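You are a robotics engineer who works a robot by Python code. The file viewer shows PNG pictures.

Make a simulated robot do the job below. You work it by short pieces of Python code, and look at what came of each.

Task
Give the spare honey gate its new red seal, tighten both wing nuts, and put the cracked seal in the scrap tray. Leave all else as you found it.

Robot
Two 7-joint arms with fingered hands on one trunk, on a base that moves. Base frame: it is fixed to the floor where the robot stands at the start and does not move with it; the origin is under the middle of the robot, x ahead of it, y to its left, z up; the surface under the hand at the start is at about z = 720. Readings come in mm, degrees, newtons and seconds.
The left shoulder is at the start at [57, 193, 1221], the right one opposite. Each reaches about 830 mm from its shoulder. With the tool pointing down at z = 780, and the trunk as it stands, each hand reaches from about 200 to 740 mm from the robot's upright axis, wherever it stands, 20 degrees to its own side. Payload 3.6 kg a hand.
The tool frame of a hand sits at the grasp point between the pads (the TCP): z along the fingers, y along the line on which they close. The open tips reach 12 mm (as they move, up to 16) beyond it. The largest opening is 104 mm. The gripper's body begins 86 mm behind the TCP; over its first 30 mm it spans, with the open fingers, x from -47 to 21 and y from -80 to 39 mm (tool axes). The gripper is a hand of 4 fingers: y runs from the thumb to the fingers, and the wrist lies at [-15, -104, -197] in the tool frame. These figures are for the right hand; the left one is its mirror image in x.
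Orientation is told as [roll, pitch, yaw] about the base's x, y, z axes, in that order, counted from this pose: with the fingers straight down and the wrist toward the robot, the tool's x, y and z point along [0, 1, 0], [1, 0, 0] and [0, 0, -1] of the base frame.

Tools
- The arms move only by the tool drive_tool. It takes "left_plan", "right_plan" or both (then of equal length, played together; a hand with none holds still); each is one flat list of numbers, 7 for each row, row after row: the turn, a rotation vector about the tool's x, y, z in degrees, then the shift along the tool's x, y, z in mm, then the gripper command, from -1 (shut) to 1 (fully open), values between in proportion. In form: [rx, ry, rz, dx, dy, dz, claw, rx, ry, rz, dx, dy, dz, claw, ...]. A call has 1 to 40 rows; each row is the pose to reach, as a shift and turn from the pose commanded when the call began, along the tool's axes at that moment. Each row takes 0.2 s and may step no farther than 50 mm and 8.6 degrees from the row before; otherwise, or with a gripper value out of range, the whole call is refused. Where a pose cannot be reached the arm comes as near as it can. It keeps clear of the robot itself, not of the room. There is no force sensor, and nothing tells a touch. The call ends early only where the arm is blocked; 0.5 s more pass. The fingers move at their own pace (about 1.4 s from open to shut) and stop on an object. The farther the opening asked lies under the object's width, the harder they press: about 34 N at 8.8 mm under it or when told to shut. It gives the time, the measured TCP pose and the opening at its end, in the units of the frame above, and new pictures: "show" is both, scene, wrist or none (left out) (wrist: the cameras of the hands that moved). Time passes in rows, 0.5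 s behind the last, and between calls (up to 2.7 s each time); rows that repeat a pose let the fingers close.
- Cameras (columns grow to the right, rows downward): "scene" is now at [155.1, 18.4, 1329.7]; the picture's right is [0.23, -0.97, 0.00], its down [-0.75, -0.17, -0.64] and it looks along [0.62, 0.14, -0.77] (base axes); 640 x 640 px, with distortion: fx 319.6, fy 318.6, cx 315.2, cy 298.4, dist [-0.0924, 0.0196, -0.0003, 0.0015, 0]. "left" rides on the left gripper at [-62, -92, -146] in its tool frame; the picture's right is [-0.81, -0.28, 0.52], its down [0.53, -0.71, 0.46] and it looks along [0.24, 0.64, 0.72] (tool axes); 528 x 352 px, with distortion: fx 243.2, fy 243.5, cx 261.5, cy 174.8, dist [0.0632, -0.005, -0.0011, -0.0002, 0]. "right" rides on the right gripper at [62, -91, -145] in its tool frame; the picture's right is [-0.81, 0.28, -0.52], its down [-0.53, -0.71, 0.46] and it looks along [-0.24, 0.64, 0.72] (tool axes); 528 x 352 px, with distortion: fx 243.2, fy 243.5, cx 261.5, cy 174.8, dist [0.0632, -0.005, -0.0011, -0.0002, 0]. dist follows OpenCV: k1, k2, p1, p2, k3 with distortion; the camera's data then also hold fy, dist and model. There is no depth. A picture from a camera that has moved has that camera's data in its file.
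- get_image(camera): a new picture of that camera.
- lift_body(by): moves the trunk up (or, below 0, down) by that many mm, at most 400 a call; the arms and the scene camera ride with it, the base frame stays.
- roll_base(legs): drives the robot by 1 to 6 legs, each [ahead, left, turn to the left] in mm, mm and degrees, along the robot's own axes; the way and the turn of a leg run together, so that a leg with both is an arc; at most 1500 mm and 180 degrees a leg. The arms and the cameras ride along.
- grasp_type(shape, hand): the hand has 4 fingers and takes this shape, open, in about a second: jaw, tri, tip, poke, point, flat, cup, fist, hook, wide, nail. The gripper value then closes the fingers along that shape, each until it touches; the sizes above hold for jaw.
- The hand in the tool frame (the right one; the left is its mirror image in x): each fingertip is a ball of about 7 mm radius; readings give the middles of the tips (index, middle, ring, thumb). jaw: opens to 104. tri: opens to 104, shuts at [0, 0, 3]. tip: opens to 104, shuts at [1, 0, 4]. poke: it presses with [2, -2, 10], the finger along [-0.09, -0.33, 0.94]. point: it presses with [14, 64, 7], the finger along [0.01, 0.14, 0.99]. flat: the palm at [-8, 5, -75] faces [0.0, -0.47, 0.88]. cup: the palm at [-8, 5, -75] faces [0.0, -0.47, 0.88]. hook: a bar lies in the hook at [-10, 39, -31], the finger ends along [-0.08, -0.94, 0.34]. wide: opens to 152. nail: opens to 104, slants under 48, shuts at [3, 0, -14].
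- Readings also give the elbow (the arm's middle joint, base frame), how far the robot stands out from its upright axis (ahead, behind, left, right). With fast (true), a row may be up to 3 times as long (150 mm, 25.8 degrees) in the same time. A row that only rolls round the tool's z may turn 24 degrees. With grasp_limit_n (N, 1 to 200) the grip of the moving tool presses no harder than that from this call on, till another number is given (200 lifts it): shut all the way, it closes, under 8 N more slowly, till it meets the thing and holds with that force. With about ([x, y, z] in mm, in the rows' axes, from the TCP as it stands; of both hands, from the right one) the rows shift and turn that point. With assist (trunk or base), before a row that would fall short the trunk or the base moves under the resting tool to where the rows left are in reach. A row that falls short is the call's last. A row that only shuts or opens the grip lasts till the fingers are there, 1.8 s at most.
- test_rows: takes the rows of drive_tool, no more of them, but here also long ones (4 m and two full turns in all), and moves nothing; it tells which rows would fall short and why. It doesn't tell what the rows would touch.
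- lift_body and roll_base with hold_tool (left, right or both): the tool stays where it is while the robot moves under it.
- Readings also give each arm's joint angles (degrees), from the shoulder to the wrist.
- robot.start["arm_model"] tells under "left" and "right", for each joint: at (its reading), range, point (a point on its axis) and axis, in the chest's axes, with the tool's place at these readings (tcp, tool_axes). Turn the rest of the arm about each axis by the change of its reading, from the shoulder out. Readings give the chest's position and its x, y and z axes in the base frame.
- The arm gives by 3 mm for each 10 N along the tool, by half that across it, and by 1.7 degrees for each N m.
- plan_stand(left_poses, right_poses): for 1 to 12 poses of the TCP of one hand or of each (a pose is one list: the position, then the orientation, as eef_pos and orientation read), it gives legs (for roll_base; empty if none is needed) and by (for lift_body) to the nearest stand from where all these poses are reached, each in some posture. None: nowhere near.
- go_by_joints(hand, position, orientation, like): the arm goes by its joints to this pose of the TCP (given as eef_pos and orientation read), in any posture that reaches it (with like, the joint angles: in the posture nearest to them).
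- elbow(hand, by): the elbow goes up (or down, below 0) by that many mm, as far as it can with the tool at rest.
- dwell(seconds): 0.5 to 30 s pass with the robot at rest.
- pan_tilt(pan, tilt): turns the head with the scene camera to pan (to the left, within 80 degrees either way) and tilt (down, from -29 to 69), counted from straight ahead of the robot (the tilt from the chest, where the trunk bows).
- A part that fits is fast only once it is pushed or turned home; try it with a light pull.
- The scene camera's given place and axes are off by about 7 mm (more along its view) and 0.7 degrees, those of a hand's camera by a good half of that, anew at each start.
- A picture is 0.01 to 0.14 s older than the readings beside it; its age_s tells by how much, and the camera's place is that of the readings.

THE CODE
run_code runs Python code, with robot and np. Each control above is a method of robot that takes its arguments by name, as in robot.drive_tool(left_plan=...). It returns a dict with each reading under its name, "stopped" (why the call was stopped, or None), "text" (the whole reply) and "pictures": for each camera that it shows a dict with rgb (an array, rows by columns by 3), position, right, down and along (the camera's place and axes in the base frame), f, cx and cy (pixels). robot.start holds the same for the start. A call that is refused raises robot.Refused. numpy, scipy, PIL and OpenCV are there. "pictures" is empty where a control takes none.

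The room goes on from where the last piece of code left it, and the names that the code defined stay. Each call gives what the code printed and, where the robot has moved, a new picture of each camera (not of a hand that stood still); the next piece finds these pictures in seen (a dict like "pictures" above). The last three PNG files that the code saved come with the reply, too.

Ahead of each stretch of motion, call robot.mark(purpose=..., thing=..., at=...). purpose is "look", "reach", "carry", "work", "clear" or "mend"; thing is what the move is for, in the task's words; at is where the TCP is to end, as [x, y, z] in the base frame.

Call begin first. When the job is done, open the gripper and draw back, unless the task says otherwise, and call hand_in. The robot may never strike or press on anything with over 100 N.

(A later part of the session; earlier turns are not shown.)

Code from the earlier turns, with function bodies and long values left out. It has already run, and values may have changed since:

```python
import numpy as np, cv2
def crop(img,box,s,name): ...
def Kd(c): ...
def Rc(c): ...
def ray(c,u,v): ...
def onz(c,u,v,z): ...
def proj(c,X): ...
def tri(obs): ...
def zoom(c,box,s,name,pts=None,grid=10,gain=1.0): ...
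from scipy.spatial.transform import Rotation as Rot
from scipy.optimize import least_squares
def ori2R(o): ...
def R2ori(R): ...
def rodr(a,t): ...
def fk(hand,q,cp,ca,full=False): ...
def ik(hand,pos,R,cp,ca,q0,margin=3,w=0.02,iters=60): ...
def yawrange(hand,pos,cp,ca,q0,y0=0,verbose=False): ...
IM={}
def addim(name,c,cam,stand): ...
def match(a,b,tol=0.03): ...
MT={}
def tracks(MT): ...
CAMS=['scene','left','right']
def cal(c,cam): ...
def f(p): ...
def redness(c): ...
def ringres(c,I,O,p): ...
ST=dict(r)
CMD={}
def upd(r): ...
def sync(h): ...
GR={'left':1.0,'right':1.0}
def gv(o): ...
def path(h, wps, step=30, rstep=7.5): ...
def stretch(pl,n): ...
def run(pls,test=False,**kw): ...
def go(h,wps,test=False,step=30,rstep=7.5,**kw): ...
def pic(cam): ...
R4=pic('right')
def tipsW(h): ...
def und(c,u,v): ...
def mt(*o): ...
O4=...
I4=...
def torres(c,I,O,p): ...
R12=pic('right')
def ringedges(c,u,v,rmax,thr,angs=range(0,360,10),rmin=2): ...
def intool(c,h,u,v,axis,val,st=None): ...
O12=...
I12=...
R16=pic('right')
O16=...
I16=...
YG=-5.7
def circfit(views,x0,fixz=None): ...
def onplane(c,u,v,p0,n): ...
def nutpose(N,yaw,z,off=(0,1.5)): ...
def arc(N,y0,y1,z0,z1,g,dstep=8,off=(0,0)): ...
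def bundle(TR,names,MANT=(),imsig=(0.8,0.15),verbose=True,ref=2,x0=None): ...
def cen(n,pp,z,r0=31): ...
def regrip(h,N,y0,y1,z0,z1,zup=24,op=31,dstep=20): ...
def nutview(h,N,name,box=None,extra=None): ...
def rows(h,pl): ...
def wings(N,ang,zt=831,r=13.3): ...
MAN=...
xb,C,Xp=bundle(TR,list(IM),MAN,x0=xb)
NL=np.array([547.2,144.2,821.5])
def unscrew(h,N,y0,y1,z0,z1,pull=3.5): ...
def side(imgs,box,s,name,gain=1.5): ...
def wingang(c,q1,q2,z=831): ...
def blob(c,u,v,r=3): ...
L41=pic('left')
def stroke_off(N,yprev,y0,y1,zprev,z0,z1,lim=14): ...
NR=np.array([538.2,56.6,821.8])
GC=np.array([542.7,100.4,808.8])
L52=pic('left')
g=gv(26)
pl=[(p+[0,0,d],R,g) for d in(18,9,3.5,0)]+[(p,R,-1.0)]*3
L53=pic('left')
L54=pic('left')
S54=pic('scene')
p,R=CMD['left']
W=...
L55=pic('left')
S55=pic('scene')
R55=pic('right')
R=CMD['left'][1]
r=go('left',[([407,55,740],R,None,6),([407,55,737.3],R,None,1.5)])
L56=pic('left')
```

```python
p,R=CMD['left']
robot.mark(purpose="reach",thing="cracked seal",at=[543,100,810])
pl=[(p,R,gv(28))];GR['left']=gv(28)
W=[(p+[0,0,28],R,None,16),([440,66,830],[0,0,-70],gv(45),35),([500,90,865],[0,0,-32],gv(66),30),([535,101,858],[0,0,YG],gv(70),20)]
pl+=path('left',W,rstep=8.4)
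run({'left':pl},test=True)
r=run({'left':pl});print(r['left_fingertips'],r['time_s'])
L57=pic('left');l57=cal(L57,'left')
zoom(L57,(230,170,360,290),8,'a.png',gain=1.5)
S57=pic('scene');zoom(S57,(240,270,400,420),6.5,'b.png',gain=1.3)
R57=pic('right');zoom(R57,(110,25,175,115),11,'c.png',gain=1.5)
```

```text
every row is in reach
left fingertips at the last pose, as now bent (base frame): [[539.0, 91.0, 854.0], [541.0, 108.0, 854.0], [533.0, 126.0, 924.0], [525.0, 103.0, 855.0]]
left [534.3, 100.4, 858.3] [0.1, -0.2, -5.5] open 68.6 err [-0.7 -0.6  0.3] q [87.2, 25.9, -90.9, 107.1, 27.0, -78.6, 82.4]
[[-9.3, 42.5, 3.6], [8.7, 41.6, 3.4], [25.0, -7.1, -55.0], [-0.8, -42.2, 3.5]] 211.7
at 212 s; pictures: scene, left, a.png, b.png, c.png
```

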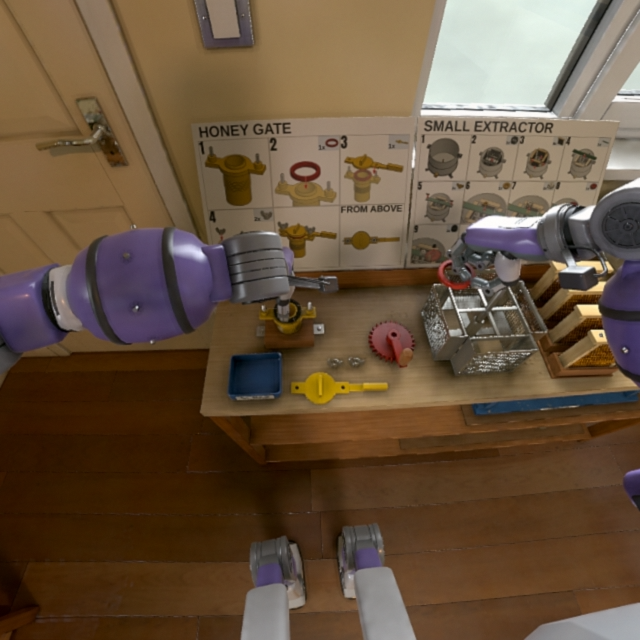

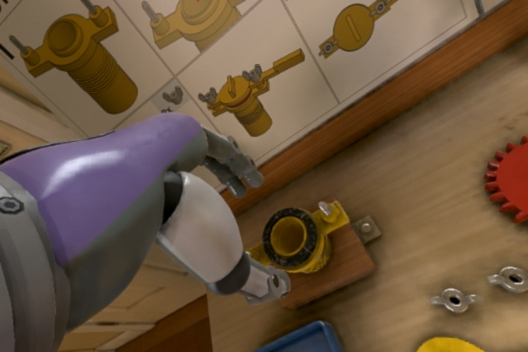

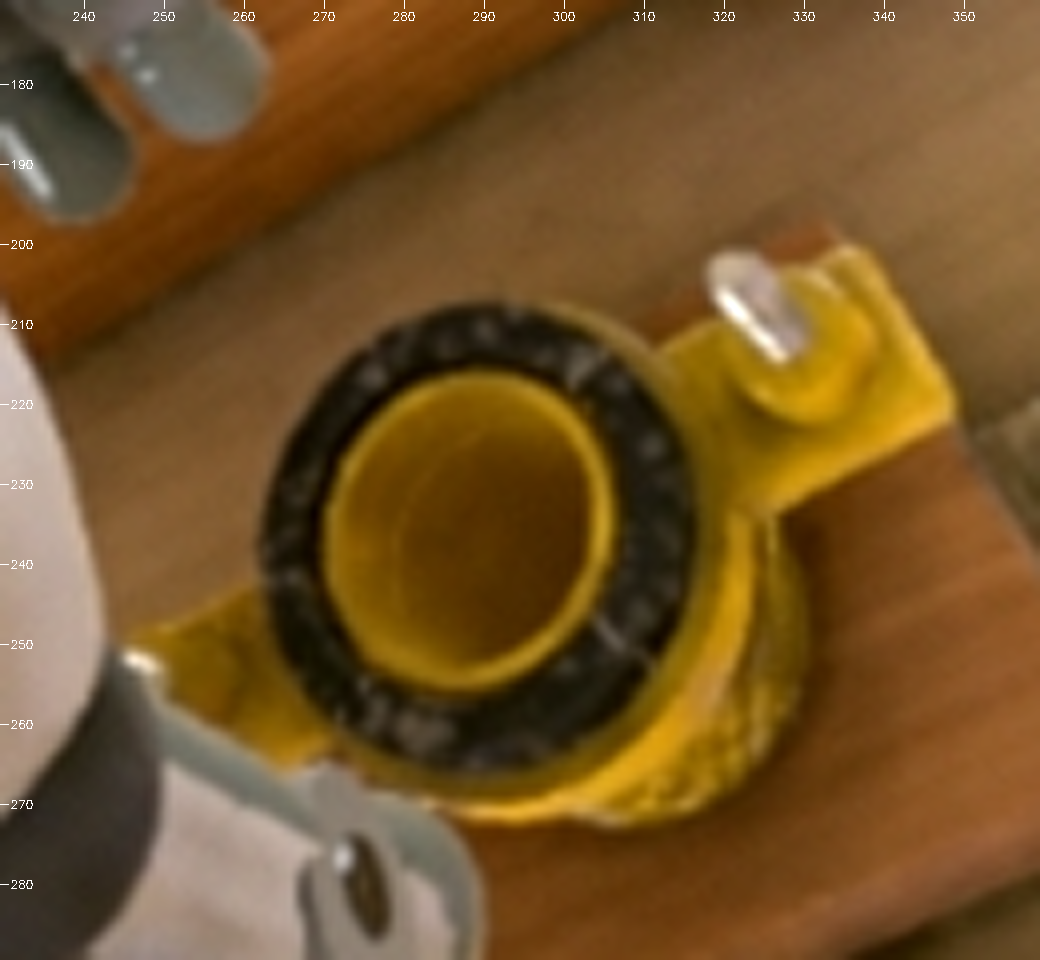

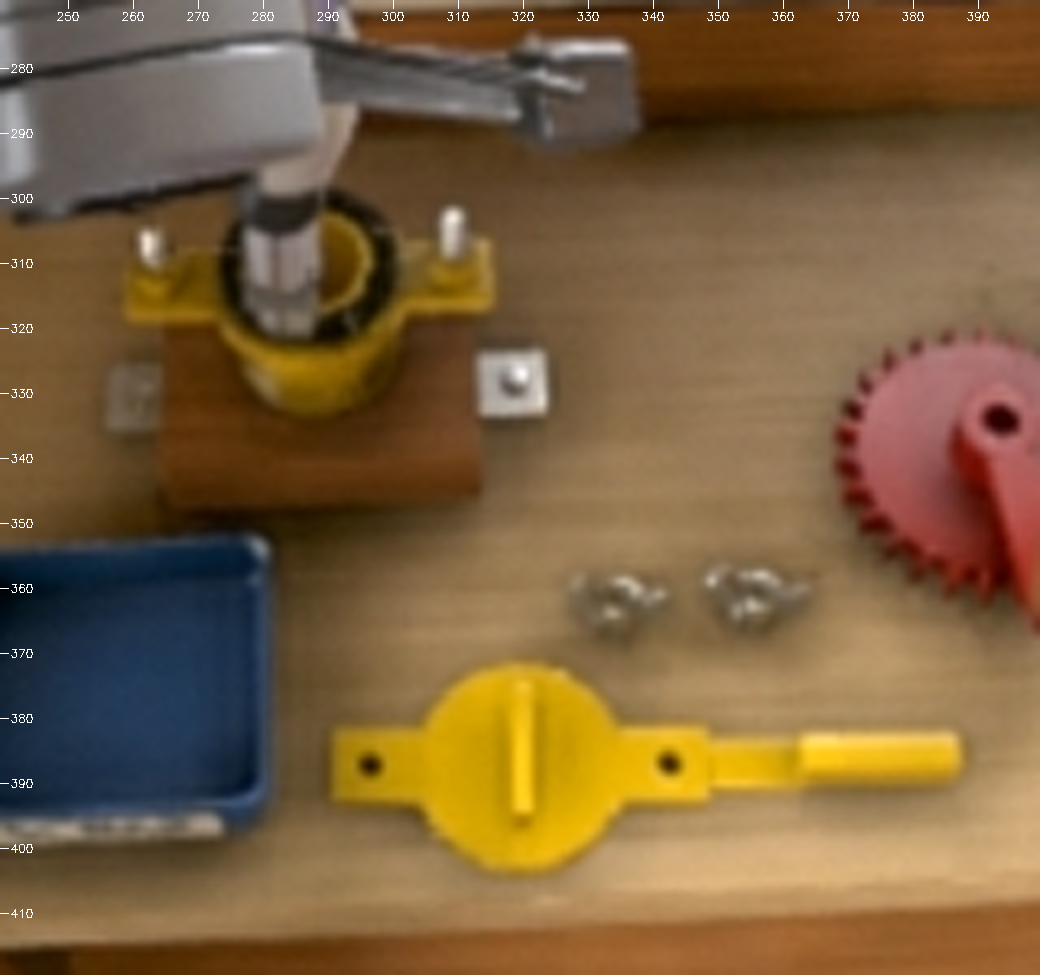

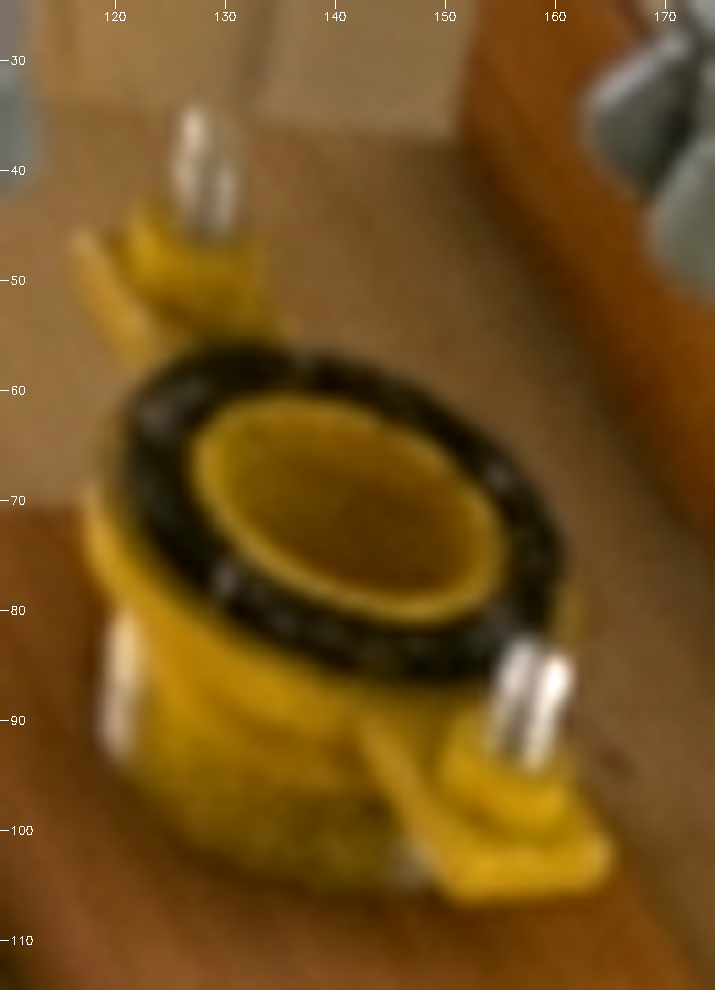

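```python
addim('L57',L57,'left',2);addim('R57',R57,'right',2);addim('S55',S55,'scene',2);addim('L52',L52,'left',2)
def selfmask(n,uv):
    cam=IM[n]['cam']
    return False
for b in('L57','R57','S55','L52'):
  for a in('S21','R21','L22','L23','L25','L26','L0','R0','L57','S55','R57'):
    if a==b or (b,a) in MT or (a,b) in MT:continue
    if IM[a]['cam']==IM[b]['cam'] and np.linalg.norm(IM[a]['c']['position']-IM[b]['c']['position'])<25: continue
    m=match(a,b)
    m=[x for x in m if x[2][0]>600 or x[2][2]<760]
    if len(m)>=6: MT[a,b]=m;print(a,b,len(m),end='; ')
TR=tracks(MT)
xb,C,Xp=bundle(TR,list(IM),MAN,x0=xb);print(Xp[-6:].round(1))
MOUNT={c:xb[6*i:6*i+6] for i,c in enumerate(CAMS)}
l57,r57,s55=C['L57'],C['R57'],C['S55']
colL=[(290,215.6),(298,217.5),(304,224),(306.5,234),(304,245),(297,253),(288,255.7),(279,254),(272.5,248),(270,238),(272.5,227),(280,218.5)]
colR=[(136,60.3),(144,62),(151,66.5),(155.3,73),(153.5,79),(147,81),(139,79),(131,74),(127,67.5),(129.5,62.5)]
print('collar',circfit([(l57,colL),(r57,colR)],[542,100,19,803]))
sealL=[(289,207.3),(278,209.5),(269,217),(263.5,228),(262,239),(264,250),(270,259),(280,264.5),(290,266),(301,264),(311,255),(316,243),(316.5,231),(313,220),(305,211.5)]
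sealR=[(132,55.5),(141,57),(150,61.5),(157,68),(160.7,75),(151,86.7),(141,85),(131,80),(123,72),(120.5,65),(124,58.5)]
def outres(c,pp,p):
    return [min(np.linalg.norm(onz(c,*q,z)[:2]-p[:2]) for z in np.linspace(p[3],p[4],5))-p[2] for q in pp]
s=least_squares(lambda p:outres(l57,sealL,p)+outres(r57,sealR,p),[542,100,26,798,803]);print('seal',s.x.round(1),np.std(s.fun))
print('flange',circfit([(l57,[(300,207),(307,210),(312,213.5),(321,236),(319.5,246),(314,256),(305,264.5),(296,268.5),(286,268.5)]),(r57,[(118,68),(122,75.5),(130,82.5),(140,87.7),(162.3,78)])],[542,100,30,797]))
print('studR top',tri([(l57,321.3,204),(r57,158.5,84.5),(s55,309.3,302.5)]),'boss top',tri([(l57,329,212),(r57,156.5,93)]))
print('ear corner',tri([(l57,345.5,221),(r57,151,103.5)]))
```

```text
S21 L57 43; R21 L57 29; L22 L57 239; L23 L57 144; L0 L57 26; R0 L57 27; S55 L57 34; R57 L57 40; S21 R57 207; L22 R57 35; L23 R57 19; L0 R57 6; R0 R57 239; S55 R57 200; R21 S55 176; L22 S55 37; L23 S55 26; L0 S55 21; R0 S55 188; S21 L52 16; L22 L52 8; L23 L52 16; L26 L52 9; R0 L52 6; L57 L52 8; S55 L52 13; R57 L52 6; median px 0.2 manual [[0.2, 0.2, 0.1, 0.4, 0.7, 0.1, 0.2, 0.0], [0.2, 1.0, 0.3, 0.4, 0.2, 0.2, 0.4, 1.9, 0.3, 0.3], [0.6, 0.7, 0.5, 0.4], [0.2, 0.3, 0.5], [0.3, 0.3, 0.3], [0.2, 0.2]]
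scene [ 1.26  6.53  4.1   0.6  -0.25  0.25]
left [ 2.27 -2.55 -0.55 -0.27  0.16 -0.15]
right [-0.16  3.2  -8.31 -0.1   0.05  0.22]
S21 [ 0.19  0.41  0.17  0.03 -0.05 -0.04]
R21 [-0.19 -0.05  0.48  0.03  0.08  0.06]
L21 [-0.23 -0.53 -0.12  0.08 -0.04 -0.05]
L22 [ 0.27  0.9   0.42 -0.05 -0.03  0.02]
L25 [ 0.13 -0.23 -0.85  0.08  0.12  0.04]
L23 [-0.43  0.68 -0.26 -0.09  0.07  0.08]
L26 [ 0.55 -0.62  0.13  0.04  0.01 -0.09]
L57 [-0.31 -1.14 -0.44  0.06 -0.01  0.04]
R57 [ 0.09  0.6   0.33 -0.06 -0.02  0.04]
S55 [ 0.05  0.05 -0.    0.    0.01 -0.  ]
L52 [-0.43  0.49  0.01 -0.03 -0.12 -0.12]
[[547.  144.5 821.7]
 [537.8  57.1 822.6]
 [542.3 100.3 809.9]
 [537.6 173.7 722.2]
 [561.2 171.1 722.8]
 [507.7 154.2 749.1]]
collar (array([542. , 100. ,  19. , 802.1]), np.float64(0.41))
seal [542.1  99.9  27.1 799.6 803.2] 0.6871167957249223
flange (array([541.8,  99.2,  29.4, 797.5]), np.float64(0.33))
studR top (array([538.3,  56.8, 821.4]), [0.6, 0.4, 0.9]) boss top (array([537.4,  56.3, 804.1]), [0.8, 0.8])
ear corner (array([527.8,  50. , 791.1]), [0.4, 0.4])
at 212 s; pictures: none, as the robot has not moved
```

```python
GC=np.array([542.3,100.2,808.8])
p,R=nutpose(GC,YG,806.3,(0,0.3));g=gv(68)
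pl=[(p+[-3,0,34],R,g)]+[(p+[0,0,d],R,g) for d in(18,8,3,0)]
r=run({'left':pl});print(r['left_fingertips'],r['time_s'],'fk',fk('left',r['left_joint angles'],ST['chest position'],ST['chest axes'])[0].round(1))
L58=pic('left');l58=cal(L58,'left')
t=np.radians(np.arange(0,360,20))
def circ(c,r_,z): return np.c_[c[0]+r_*np.cos(t),c[1]+r_*np.sin(t),z+0*t]
zoom(L58,(205,160,325,290),8,'a.png',gain=1.6,pts=np.r_[proj(l58,circ(GC,19,802.3)),proj(l58,tipsW('left'))])
R58=pic('right');zoom(R58,(100,25,180,115),10,'b.png',gain=1.5)
```

```text
left [541.9, 100.2, 806.9] [0.0, -0.2, -5.6] open 68.1 err [-0.1 -0.   0.6] q [82.9, 23.9, -93.5, 99.1, 22.2, -71.8, 83.0]
[[-9.1, 40.8, 3.8], [8.7, 41.6, 3.4], [25.0, -7.1, -55.0], [0.2, -42.8, 2.8]] 213.1 fk [540.9  99.7 806.7]
at 213 s; pictures: scene, left, a.png, b.png
```

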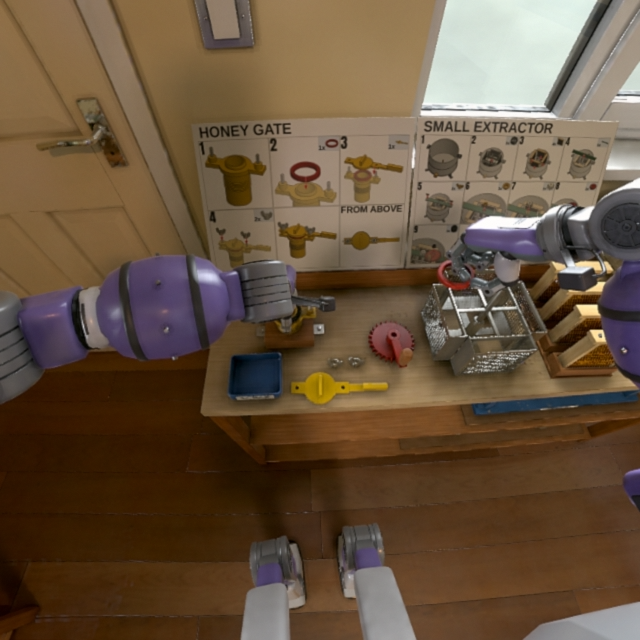

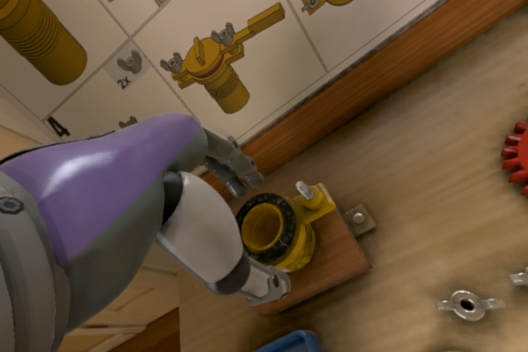

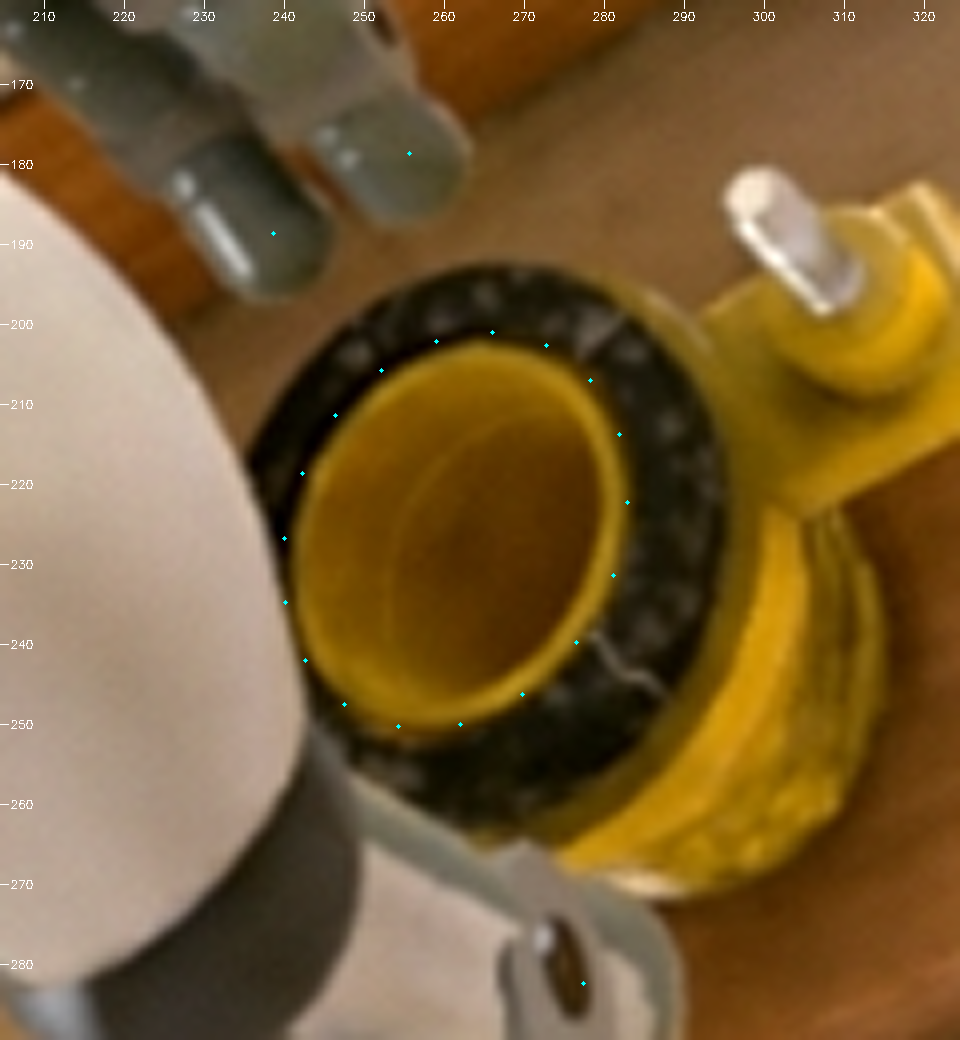

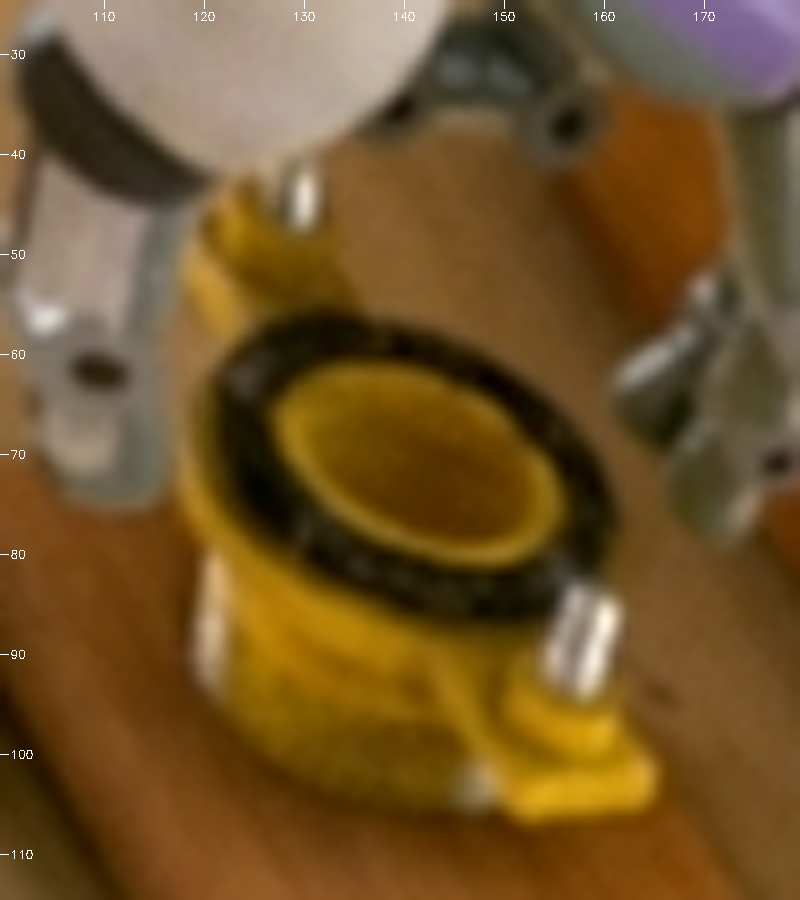

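```python
p,R=CMD['left'];p=p+[0,0,-1.0]
r=run({'left':[(p,R,gv(68))]+[(p,R,-1.0)]*4},grasp_limit_n=7);print(r['left_fingertips'],r['time_s'])
L59=pic('left');zoom(L59,(205,160,325,290),8,'a.png',gain=1.6)
R59=pic('right');zoom(R59,(100,25,180,115),10,'b.png',gain=1.5)
```

```text
left [542.4, 100.5, 805.9] [0.0, -0.2, -5.6] open 47.0 err [0.4 0.3 0.6] q [82.8, 23.9, -93.6, 98.9, 22.0, -71.7, 83.0]
[[-9.6, 29.6, 3.6], [9.5, 31.3, 3.7], [25.5, -6.8, -62.0], [-0.1, -31.4, 3.1]] 215.1
at 215 s; pictures: scene, left, a.png, b.png
```

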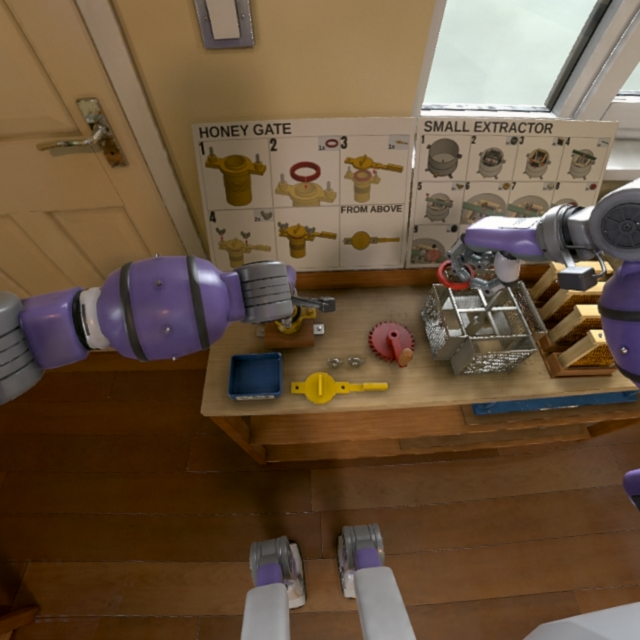

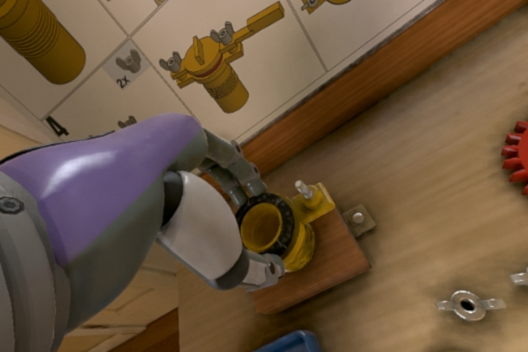

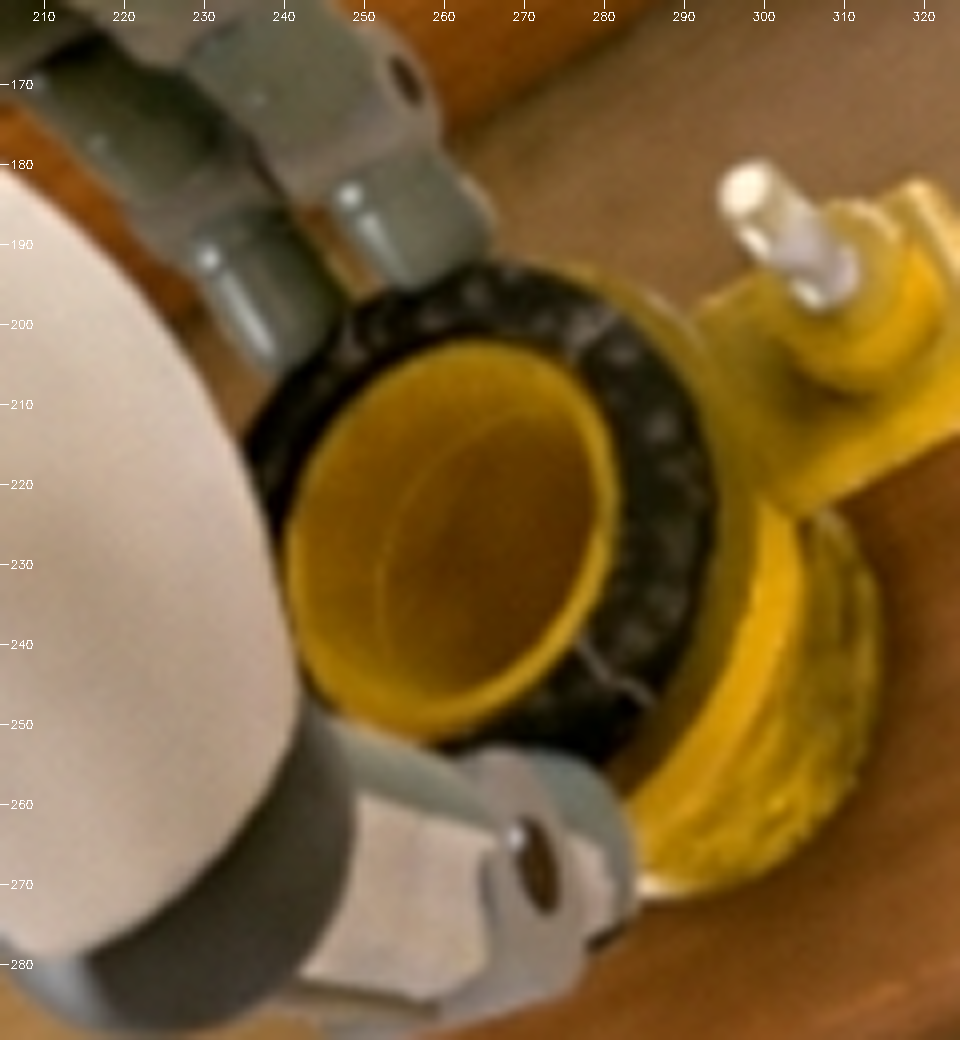

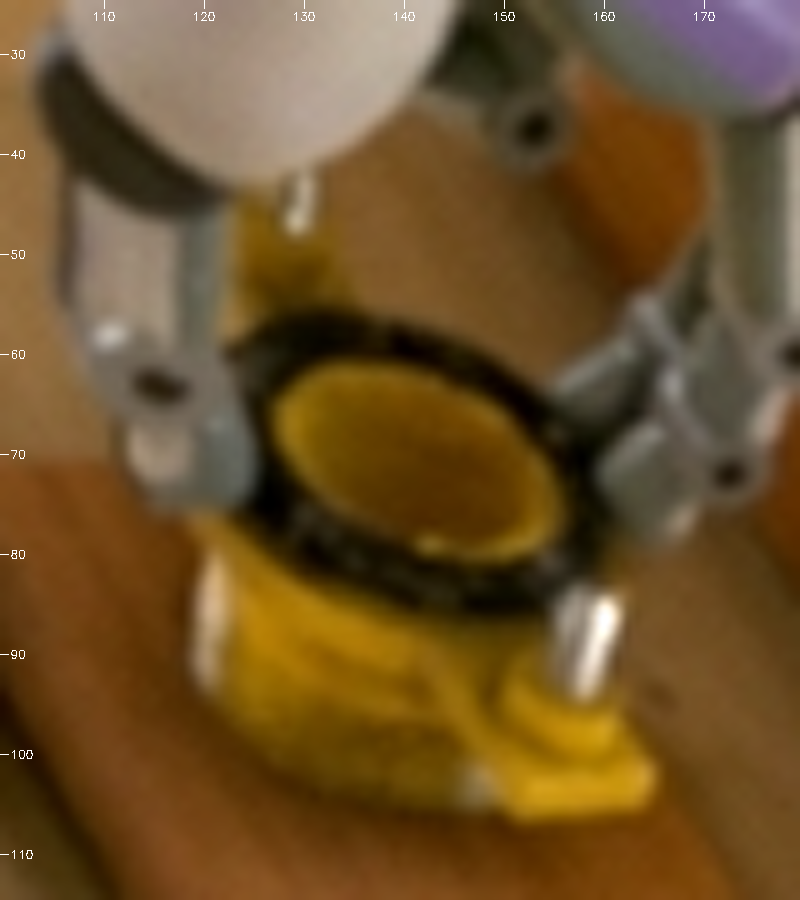

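```python
robot.mark(purpose="carry",thing="cracked seal",at=[542,100,820])
r=go('left',[(p+[0,0,6],R,None,2),(p+[0,0,14],R,None,4)]);print(r['left_fingertips'],r['time_s'])
L60=pic('left');zoom(L60,(205,160,325,290),8,'a.png',gain=1.6)
R60=pic('right');zoom(R60,(100,25,180,115),10,'b.png',gain=1.5)
```

```text
left [539.9, 101.0, 819.7] [-0.1, -0.2, -5.6] open 46.8 err [-2.1  0.8  0.4] q [83.7, 24.4, -92.7, 100.8, 23.2, -73.3, 82.5]
[[-9.6, 29.6, 3.6], [9.5, 31.3, 3.7], [25.3, -5.5, -65.7], [-0.1, -31.4, 3.1]] 216.4
at 216 s; pictures: scene, left, a.png, b.png
```

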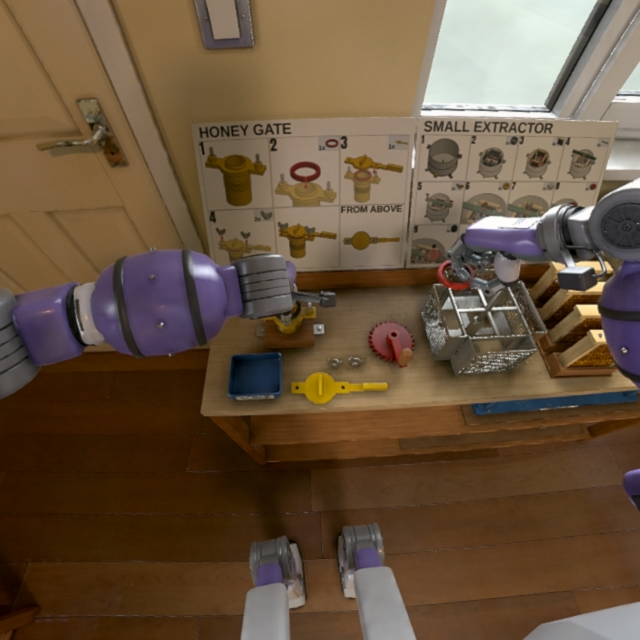

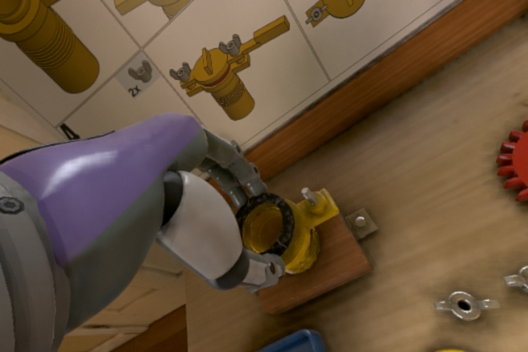

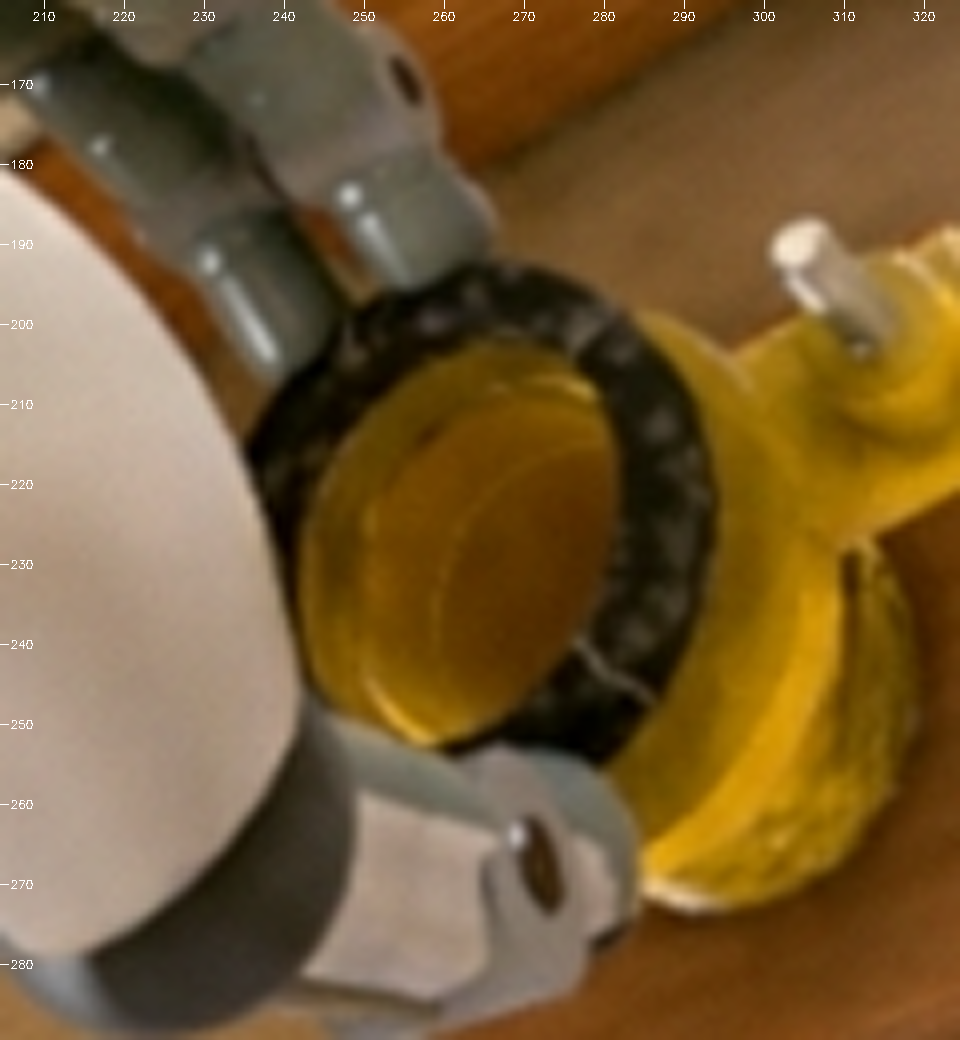

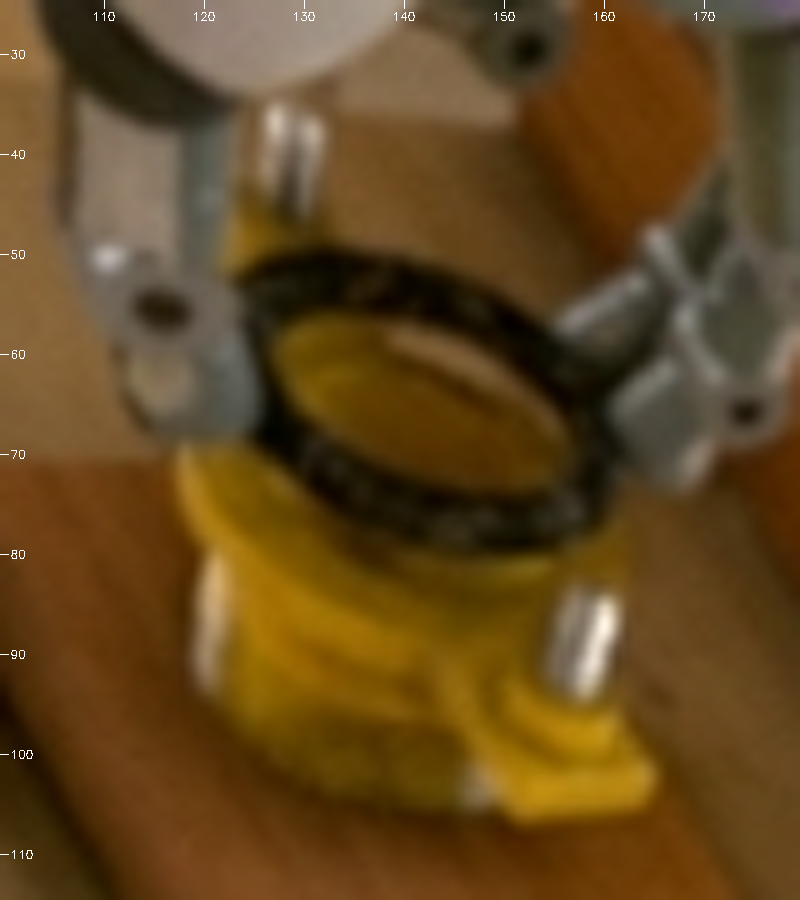

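```python
def camat(h,p,R):
    c=dict(pic_ref[h]);Rt,pt=camtool[h]
    c['position']=np.array(p)+R@pt;c['right'],c['down'],c['along']=(R@Rt.T).T;return c
camtool={};pic_ref={}
for h in('left','right'):
    c=cal(pic(h),h);Rr=ori2R(ST[h+'_orientation']);camtool[h]=(Rc(c)@Rr,Rr.T@(c['position']-np.array(ST[h+'_eef_pos'])));pic_ref[h]=c;print(h,camtool[h][1].round(1))
for o in([0,-40,-60],[0,-40,-50],[0,-35,-45]):
    c=camat('left',[440,200,795],ori2R(o));print(o,c['position'].round(),proj(c,[GC,NL,NR]).round().tolist(),'wrist',(np.array([440,200,795])+ori2R(o)@np.array([15,-104,-197])).round())
R61=pic('right');S61=pic('scene')
zoom(R61,(230,148,305,228),12,'a.png',gain=1.2)
zoom(S61,(430,250,495,300),15,'b.png',gain=1.2)
zoom(L41,(35,35,100,95),14,'c.png',gain=1.2)
```

```text
left [ -67.6  -90.2 -145.7]
right [  65.1 -100.6 -151.8]
[0, -40, -60] [300. 307. 849.] [[241.0, 183.0], [211.0, 195.0], [255.0, 159.0]] wrist [350. 386. 879.]
[0, -40, -50] [284. 281. 849.] [[257.0, 172.0], [226.0, 184.0], [272.0, 147.0]] wrist [319. 368. 879.]
[0, -35, -45] [281. 263. 863.] [[259.0, 160.0], [227.0, 173.0], [275.0, 132.0]] wrist [310. 351. 897.]
at 216 s; pictures: a.png, b.png, c.png
```

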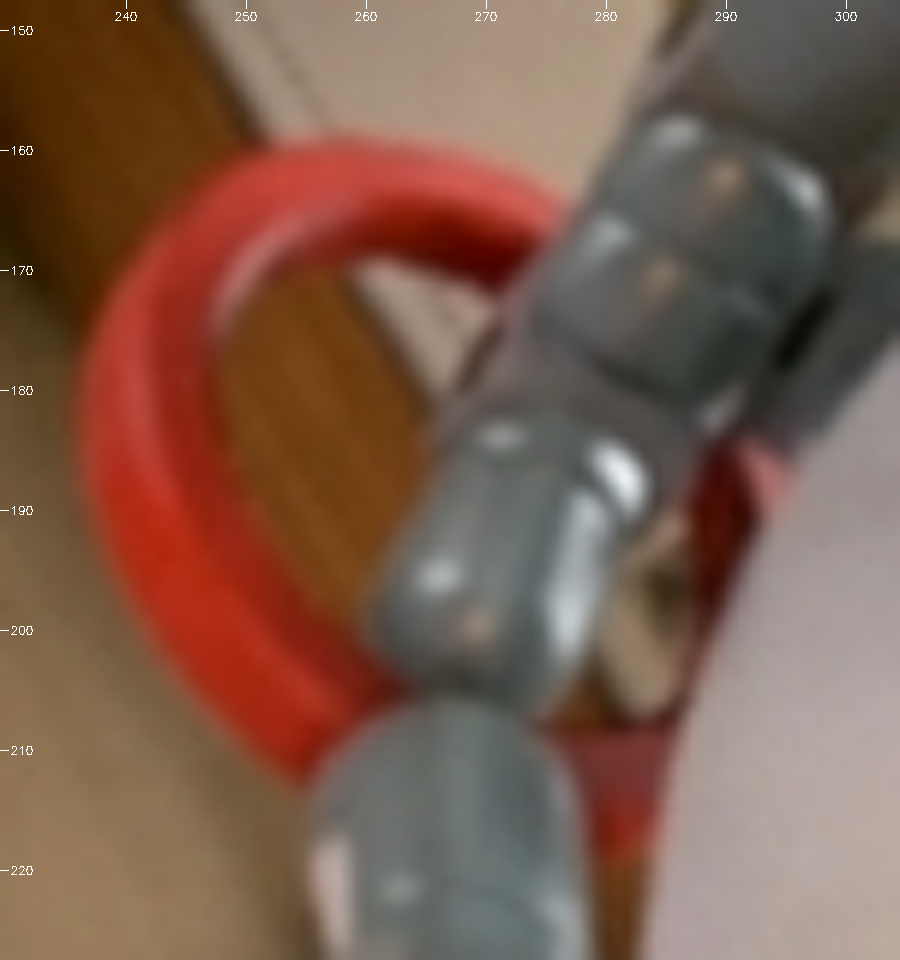

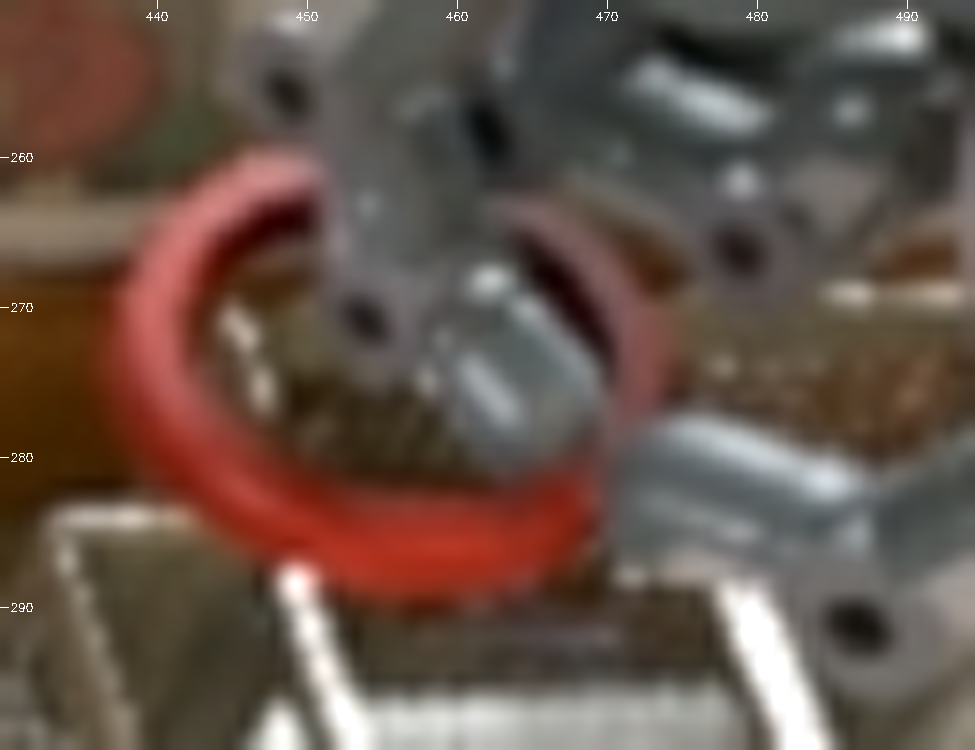

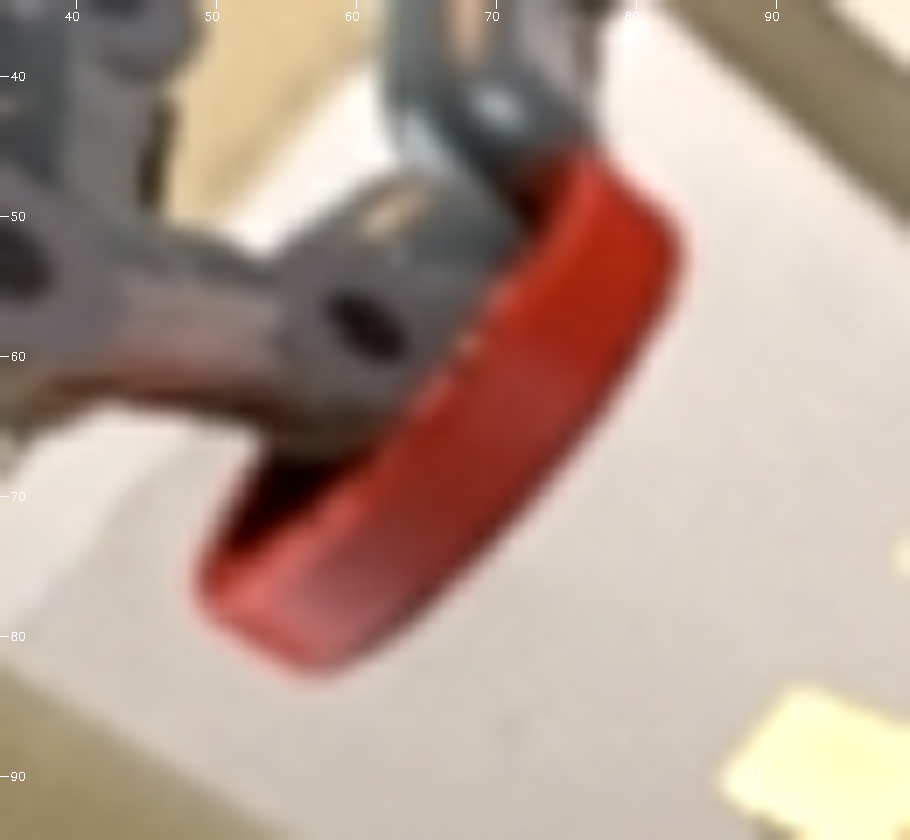

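```python
for P_,o in(([440,200,795],[0,-35,-25]),([440,200,795],[0,-30,-15]),([435,205,800],[0,-25,-10]),([435,205,800],[10,-25,-10])):
    c=camat('left',P_,ori2R(o));print(o,c['position'].round(),proj(c,[GC,NL,NR]).round().tolist(),'wrist',(np.array(P_)+ori2R(o)@np.array([15,-104,-197])).round())
def rectres(c,I,O,cen,n,ro,ri,h,rr=1.0):
    # silhouette of a rectangular ring with rounded edges; cen = mid-height centre
    n=n/np.linalg.norm(n);res=[]
    def rad(q,zs):
        o,w=ray(c,*q);out=[]
        for z in zs:
            X=o+w*((cen+n*z-o)@n)/(w@n);out.append(np.linalg.norm(X-cen-n*z))
        return np.array(out)
    zs=np.linspace(-h/2,h/2,13);cut=rr-np.sqrt(np.clip(rr**2-np.clip(np.abs(zs)-(h/2-rr),0,None)**2,0,None))
    for q in O: res.append((rad(q,zs)+cut).min()-ro)
    for q in I: res.append((rad(q,zs)-cut).max()-ri)
    return res
up=np.array([0,0,1.])
views=[(cal(R4,'right'),I4,O4),(cal(R12,'right'),I12,O12),(cal(R16,'right'),I16,O16)]
for h in(6,7,8,9,10):
    def f(p): return sum([rectres(c,I,O,np.array([p[2+2*k],p[3+2*k],719.7+h/2]),up,p[0],p[1],h,1.5) for k,(c,I,O) in enumerate(views)],[])
    s=least_squares(f,[26.5,20.5,506,-624,494,-630,501,-629],loss='soft_l1');print(h,s.x.round(1),np.std(s.fun).round(2))
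```

```text
[0, -35, -25] [269. 205. 863.] [[291.0, 139.0], [256.0, 153.0], [314.0, 108.0]] wrist [267. 297. 897.]
[0, -30, -15] [277. 174. 876.] [[303.0, 121.0], [265.0, 136.0], [330.0, 86.0]] wrist [262. 263. 914.]
[0, -25, -10] [282. 163. 894.] [[312.0, 109.0], [272.0, 125.0], [342.0, 72.0]] wrist [263. 251. 935.]
[10, -25, -10] [284. 138. 881.] [[312.0, 96.0], [273.0, 118.0], [340.0, 51.0]] wrist [257. 217. 934.]
6 [  27.6   19.8  506.1 -626.6  493.1 -632.7  501.1 -631.3] 0.37
7 [  27.3   20.   505.8 -626.4  492.8 -632.6  500.7 -631.2] 0.36
8 [  27.    20.2  505.6 -626.3  492.4 -632.4  500.2 -631.1] 0.39
9 [  26.7   20.4  505.3 -626.2  492.1 -632.3  499.8 -631. ] 0.44
10 [  26.4   20.6  505.  -626.   491.8 -632.2  499.4 -631. ] 0.51
at 216 s; pictures: none, as the robot has not moved
```

```python
O61=np.array([(258,158.8),(267,160.3),(276,164.3),(249,161),(241.5,168),(237,176),(236,184),(238,194),(242,202),(248,209),(254,213),(280,219.3)])
I61=np.array([(258,169),(265,169.8),(270,172.5),(252,171),(248.5,176),(248.3,183),(251,190),(255,196),(259,200),(278,208),(284,208),(287.5,200),(287,191)])
OS=np.array([(448,259.3),(442,262.5),(438,268),(436.5,274),(438,281),(444,286),(452,289.3),(459,289.5),(466,288),(474.3,275),(472,268),(467,263.5)])
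IS=np.array([(446,266.7),(443,271),(443.5,276),(447,280),(453,282),(459,282),(468.5,272)])
def fitring(views,p0,R0_,x0=(3,22,-8,0,0),h=7.8):
    def f(p):
        cen=p0+R0_@p[:3];n=R0_@np.array([p[3],p[4],-1.])
        return sum([rectres(c,I,O,cen,n,27,20.2,h,1.2) for c,I,O in views],[])
    s=least_squares(f,list(x0),loss='soft_l1');return s.x,np.std(s.fun)
pr=np.array(ST['right_eef_pos']);Rr=ori2R(ST['right_orientation'])
r61,s61=cal(R61,'right'),cal(S61,'scene')
for nm_,v in(('right',[(r61,I61,O61)]),('scene',[(s61,IS,OS)]),('both',[(r61,I61,O61),(s61,IS,OS)])):
    x,e=fitring(v,pr,Rr);print(nm_,x[:3].round(1),np.degrees(np.arctan(x[3:])).round(1),round(e,2))
print(ST['right_fingertips'],ST['right_opening'])
```

```text
right [ 6.9 19.2 -8.3] [4.9 5.6] 0.47
scene [10.  18.3 -7.7] [ 85.2 -80.6] 1.09
both [ 6.8 20.4 -6. ] [ 59.7 -64.3] 2.64
[[5.3, 5.5, -13.1], [-7.8, -3.6, -57.3], [-25.0, -5.1, -64.1], [2.9, -11.1, -14.6]] 0.3
at 216 s; pictures: none, as the robot has not moved
```

```python
def fitring(views,p0,R0_,x0=(6,20,-8,4,4),h=7.8):
    def f(p):
        cen=p0+R0_@p[:3];n=R0_@np.array([np.tan(np.radians(p[3])),np.tan(np.radians(p[4])),-1.])
        return sum([rectres(c,I,O,cen,n,27,20.2,h,1.2) for c,I,O in views],[])
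    s=least_squares(f,list(x0),loss='soft_l1',bounds=([-60,-60,-60,-30,-30],[60,60,60,30,30]));return s.x,np.std(s.fun)
for nm_,v in(('right',[(r61,I61,O61)]),('scene',[(s61,IS,OS)]),('both',[(r61,I61,O61),(s61,IS,OS)])):
    x,e=fitring(v,pr,Rr);print(nm_,x.round(1),round(e,2))
print(proj(s61,tipsW('right')))
```

```text
right [ 6.9 19.2 -8.3  4.9  5.6] 0.47
scene [ 9.4 18.8 -8.4  6.9  5.3] 0.93
both [ 6.8 20.3 -6.5  6.4  4.9] 0.95
[[465.18670904 276.21637743]
 [488.04833704 255.61725929]
 [498.28857677 247.60358085]
 [475.57026393 281.94022064]]
at 216 s; pictures: none, as the robot has not moved
```

```python
ringT=np.array([7,19.7,-7.5]);nT=np.array([np.tan(np.radians(5.5)),np.tan(np.radians(5.3)),-1]);nT/=np.linalg.norm(nT)
YR=25
def ringpose(cen,tilt,yaw=YR):
    R=ori2R([0,0,yaw]);ydir=R[:,1]
    nW=np.array([0,0,1.])*np.cos(np.radians(tilt))+ydir*np.sin(np.radians(tilt))
    a=R@nT;ax_=np.cross(a,nW);Rn=Rot.from_rotvec(ax_/np.linalg.norm(ax_)*np.arcsin(np.linalg.norm(ax_))).as_matrix()@R
    return np.array(cen)-Rn@ringT,Rn
sync('right')
p,R=CMD['left']
plL=path('left',[(p+[-4,0,26],R,None,13),([490,160,848],[0,-14,-11],None,25),([437,205,800],[0,-33,-20],None,20)])
ph,Rh=ringpose([GC[0],GC[1],832],9);print(ph,R2ori(Rh))
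plR=[(CMD['right'][0],CMD['right'][1],-1.0)]*4+path('right',[(ph+[-25,-120,75],Rh,None,30),(ph+[-3,-15,32],Rh,None,28),(ph,Rh,None,14)])
print(len(plL),len(plR))
run({'left':plL,'right':plR},test=True)
```

```text
[526.48434776  86.17923935 825.17186592] [ 5.3927289   3.72362428 24.31716364]
12 18
every row is in reach
left fingertips at the last pose, as now bent (base frame): [[459.0, 187.0, 813.0], [466.0, 204.0, 814.0], [407.0, 242.0, 853.0], [413.0, 213.0, 780.0]]
right fingertips at the last pose, as now bent (base frame): [[531.0, 92.0, 838.0], [532.0, 74.0, 881.0], [538.0, 57.0, 887.0], [516.0, 83.0, 841.0]]
at 216 s; pictures: scene
```

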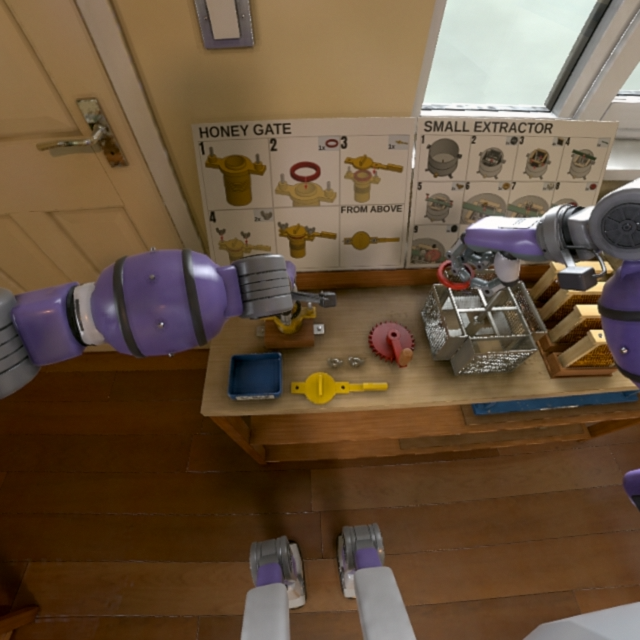

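```python
robot.mark(purpose="carry",thing="new red seal",at=[526,86,825])
r=run({'left':plL,'right':plR});print(r['left_fingertips'],r['right_fingertips'],r['time_s'],r['left_elbow'],r['right_elbow'])
R62=pic('right');L62=pic('left');S62=pic('scene')
r62,l62,s62=cal(R62,'right'),cal(L62,'left'),cal(S62,'scene')
zoom(R62,(200,145,310,240),9,'a.png',gain=1.4,pts=proj(r62,circ(GC,19,802.3)))
zoom(L62,(245,75,345,175),9,'b.png',gain=1.4,pts=proj(l62,circ(GC,19,802.3)))
zoom(S62,(255,275,325,335),14,'c.png',gain=1.4,pts=proj(s62,circ(GC,19,802.3)))
```

```text
left [437.6, 204.5, 800.9] [0.2, -32.8, -20.0] open 46.9 err [ 0.6 -0.5  0.9] q [64.0, 54.1, -107.0, 121.0, -50.4, -61.6, 109.2]
right [525.6, 86.3, 825.4] [5.2, 3.6, 24.5] open 0.3 err [-0.9  0.1  0.2] q [43.7, 13.4, -33.9, 104.0, 20.0, -79.1, 16.1]
[[-8.0, 30.0, 3.8], [8.8, 29.3, 4.0], [25.3, -5.5, -65.7], [-0.1, -31.4, 3.1]] [[5.3, 5.5, -13.1], [-7.8, -3.6, -57.3], [-25.0, -5.1, -64.1], [2.9, -11.1, -14.6]] 220.5 [232.0, 532.3, 1058.7] [232.4, -147.7, 939.8]
at 220 s; pictures: scene, right, left, a.png, b.png, c.png
```

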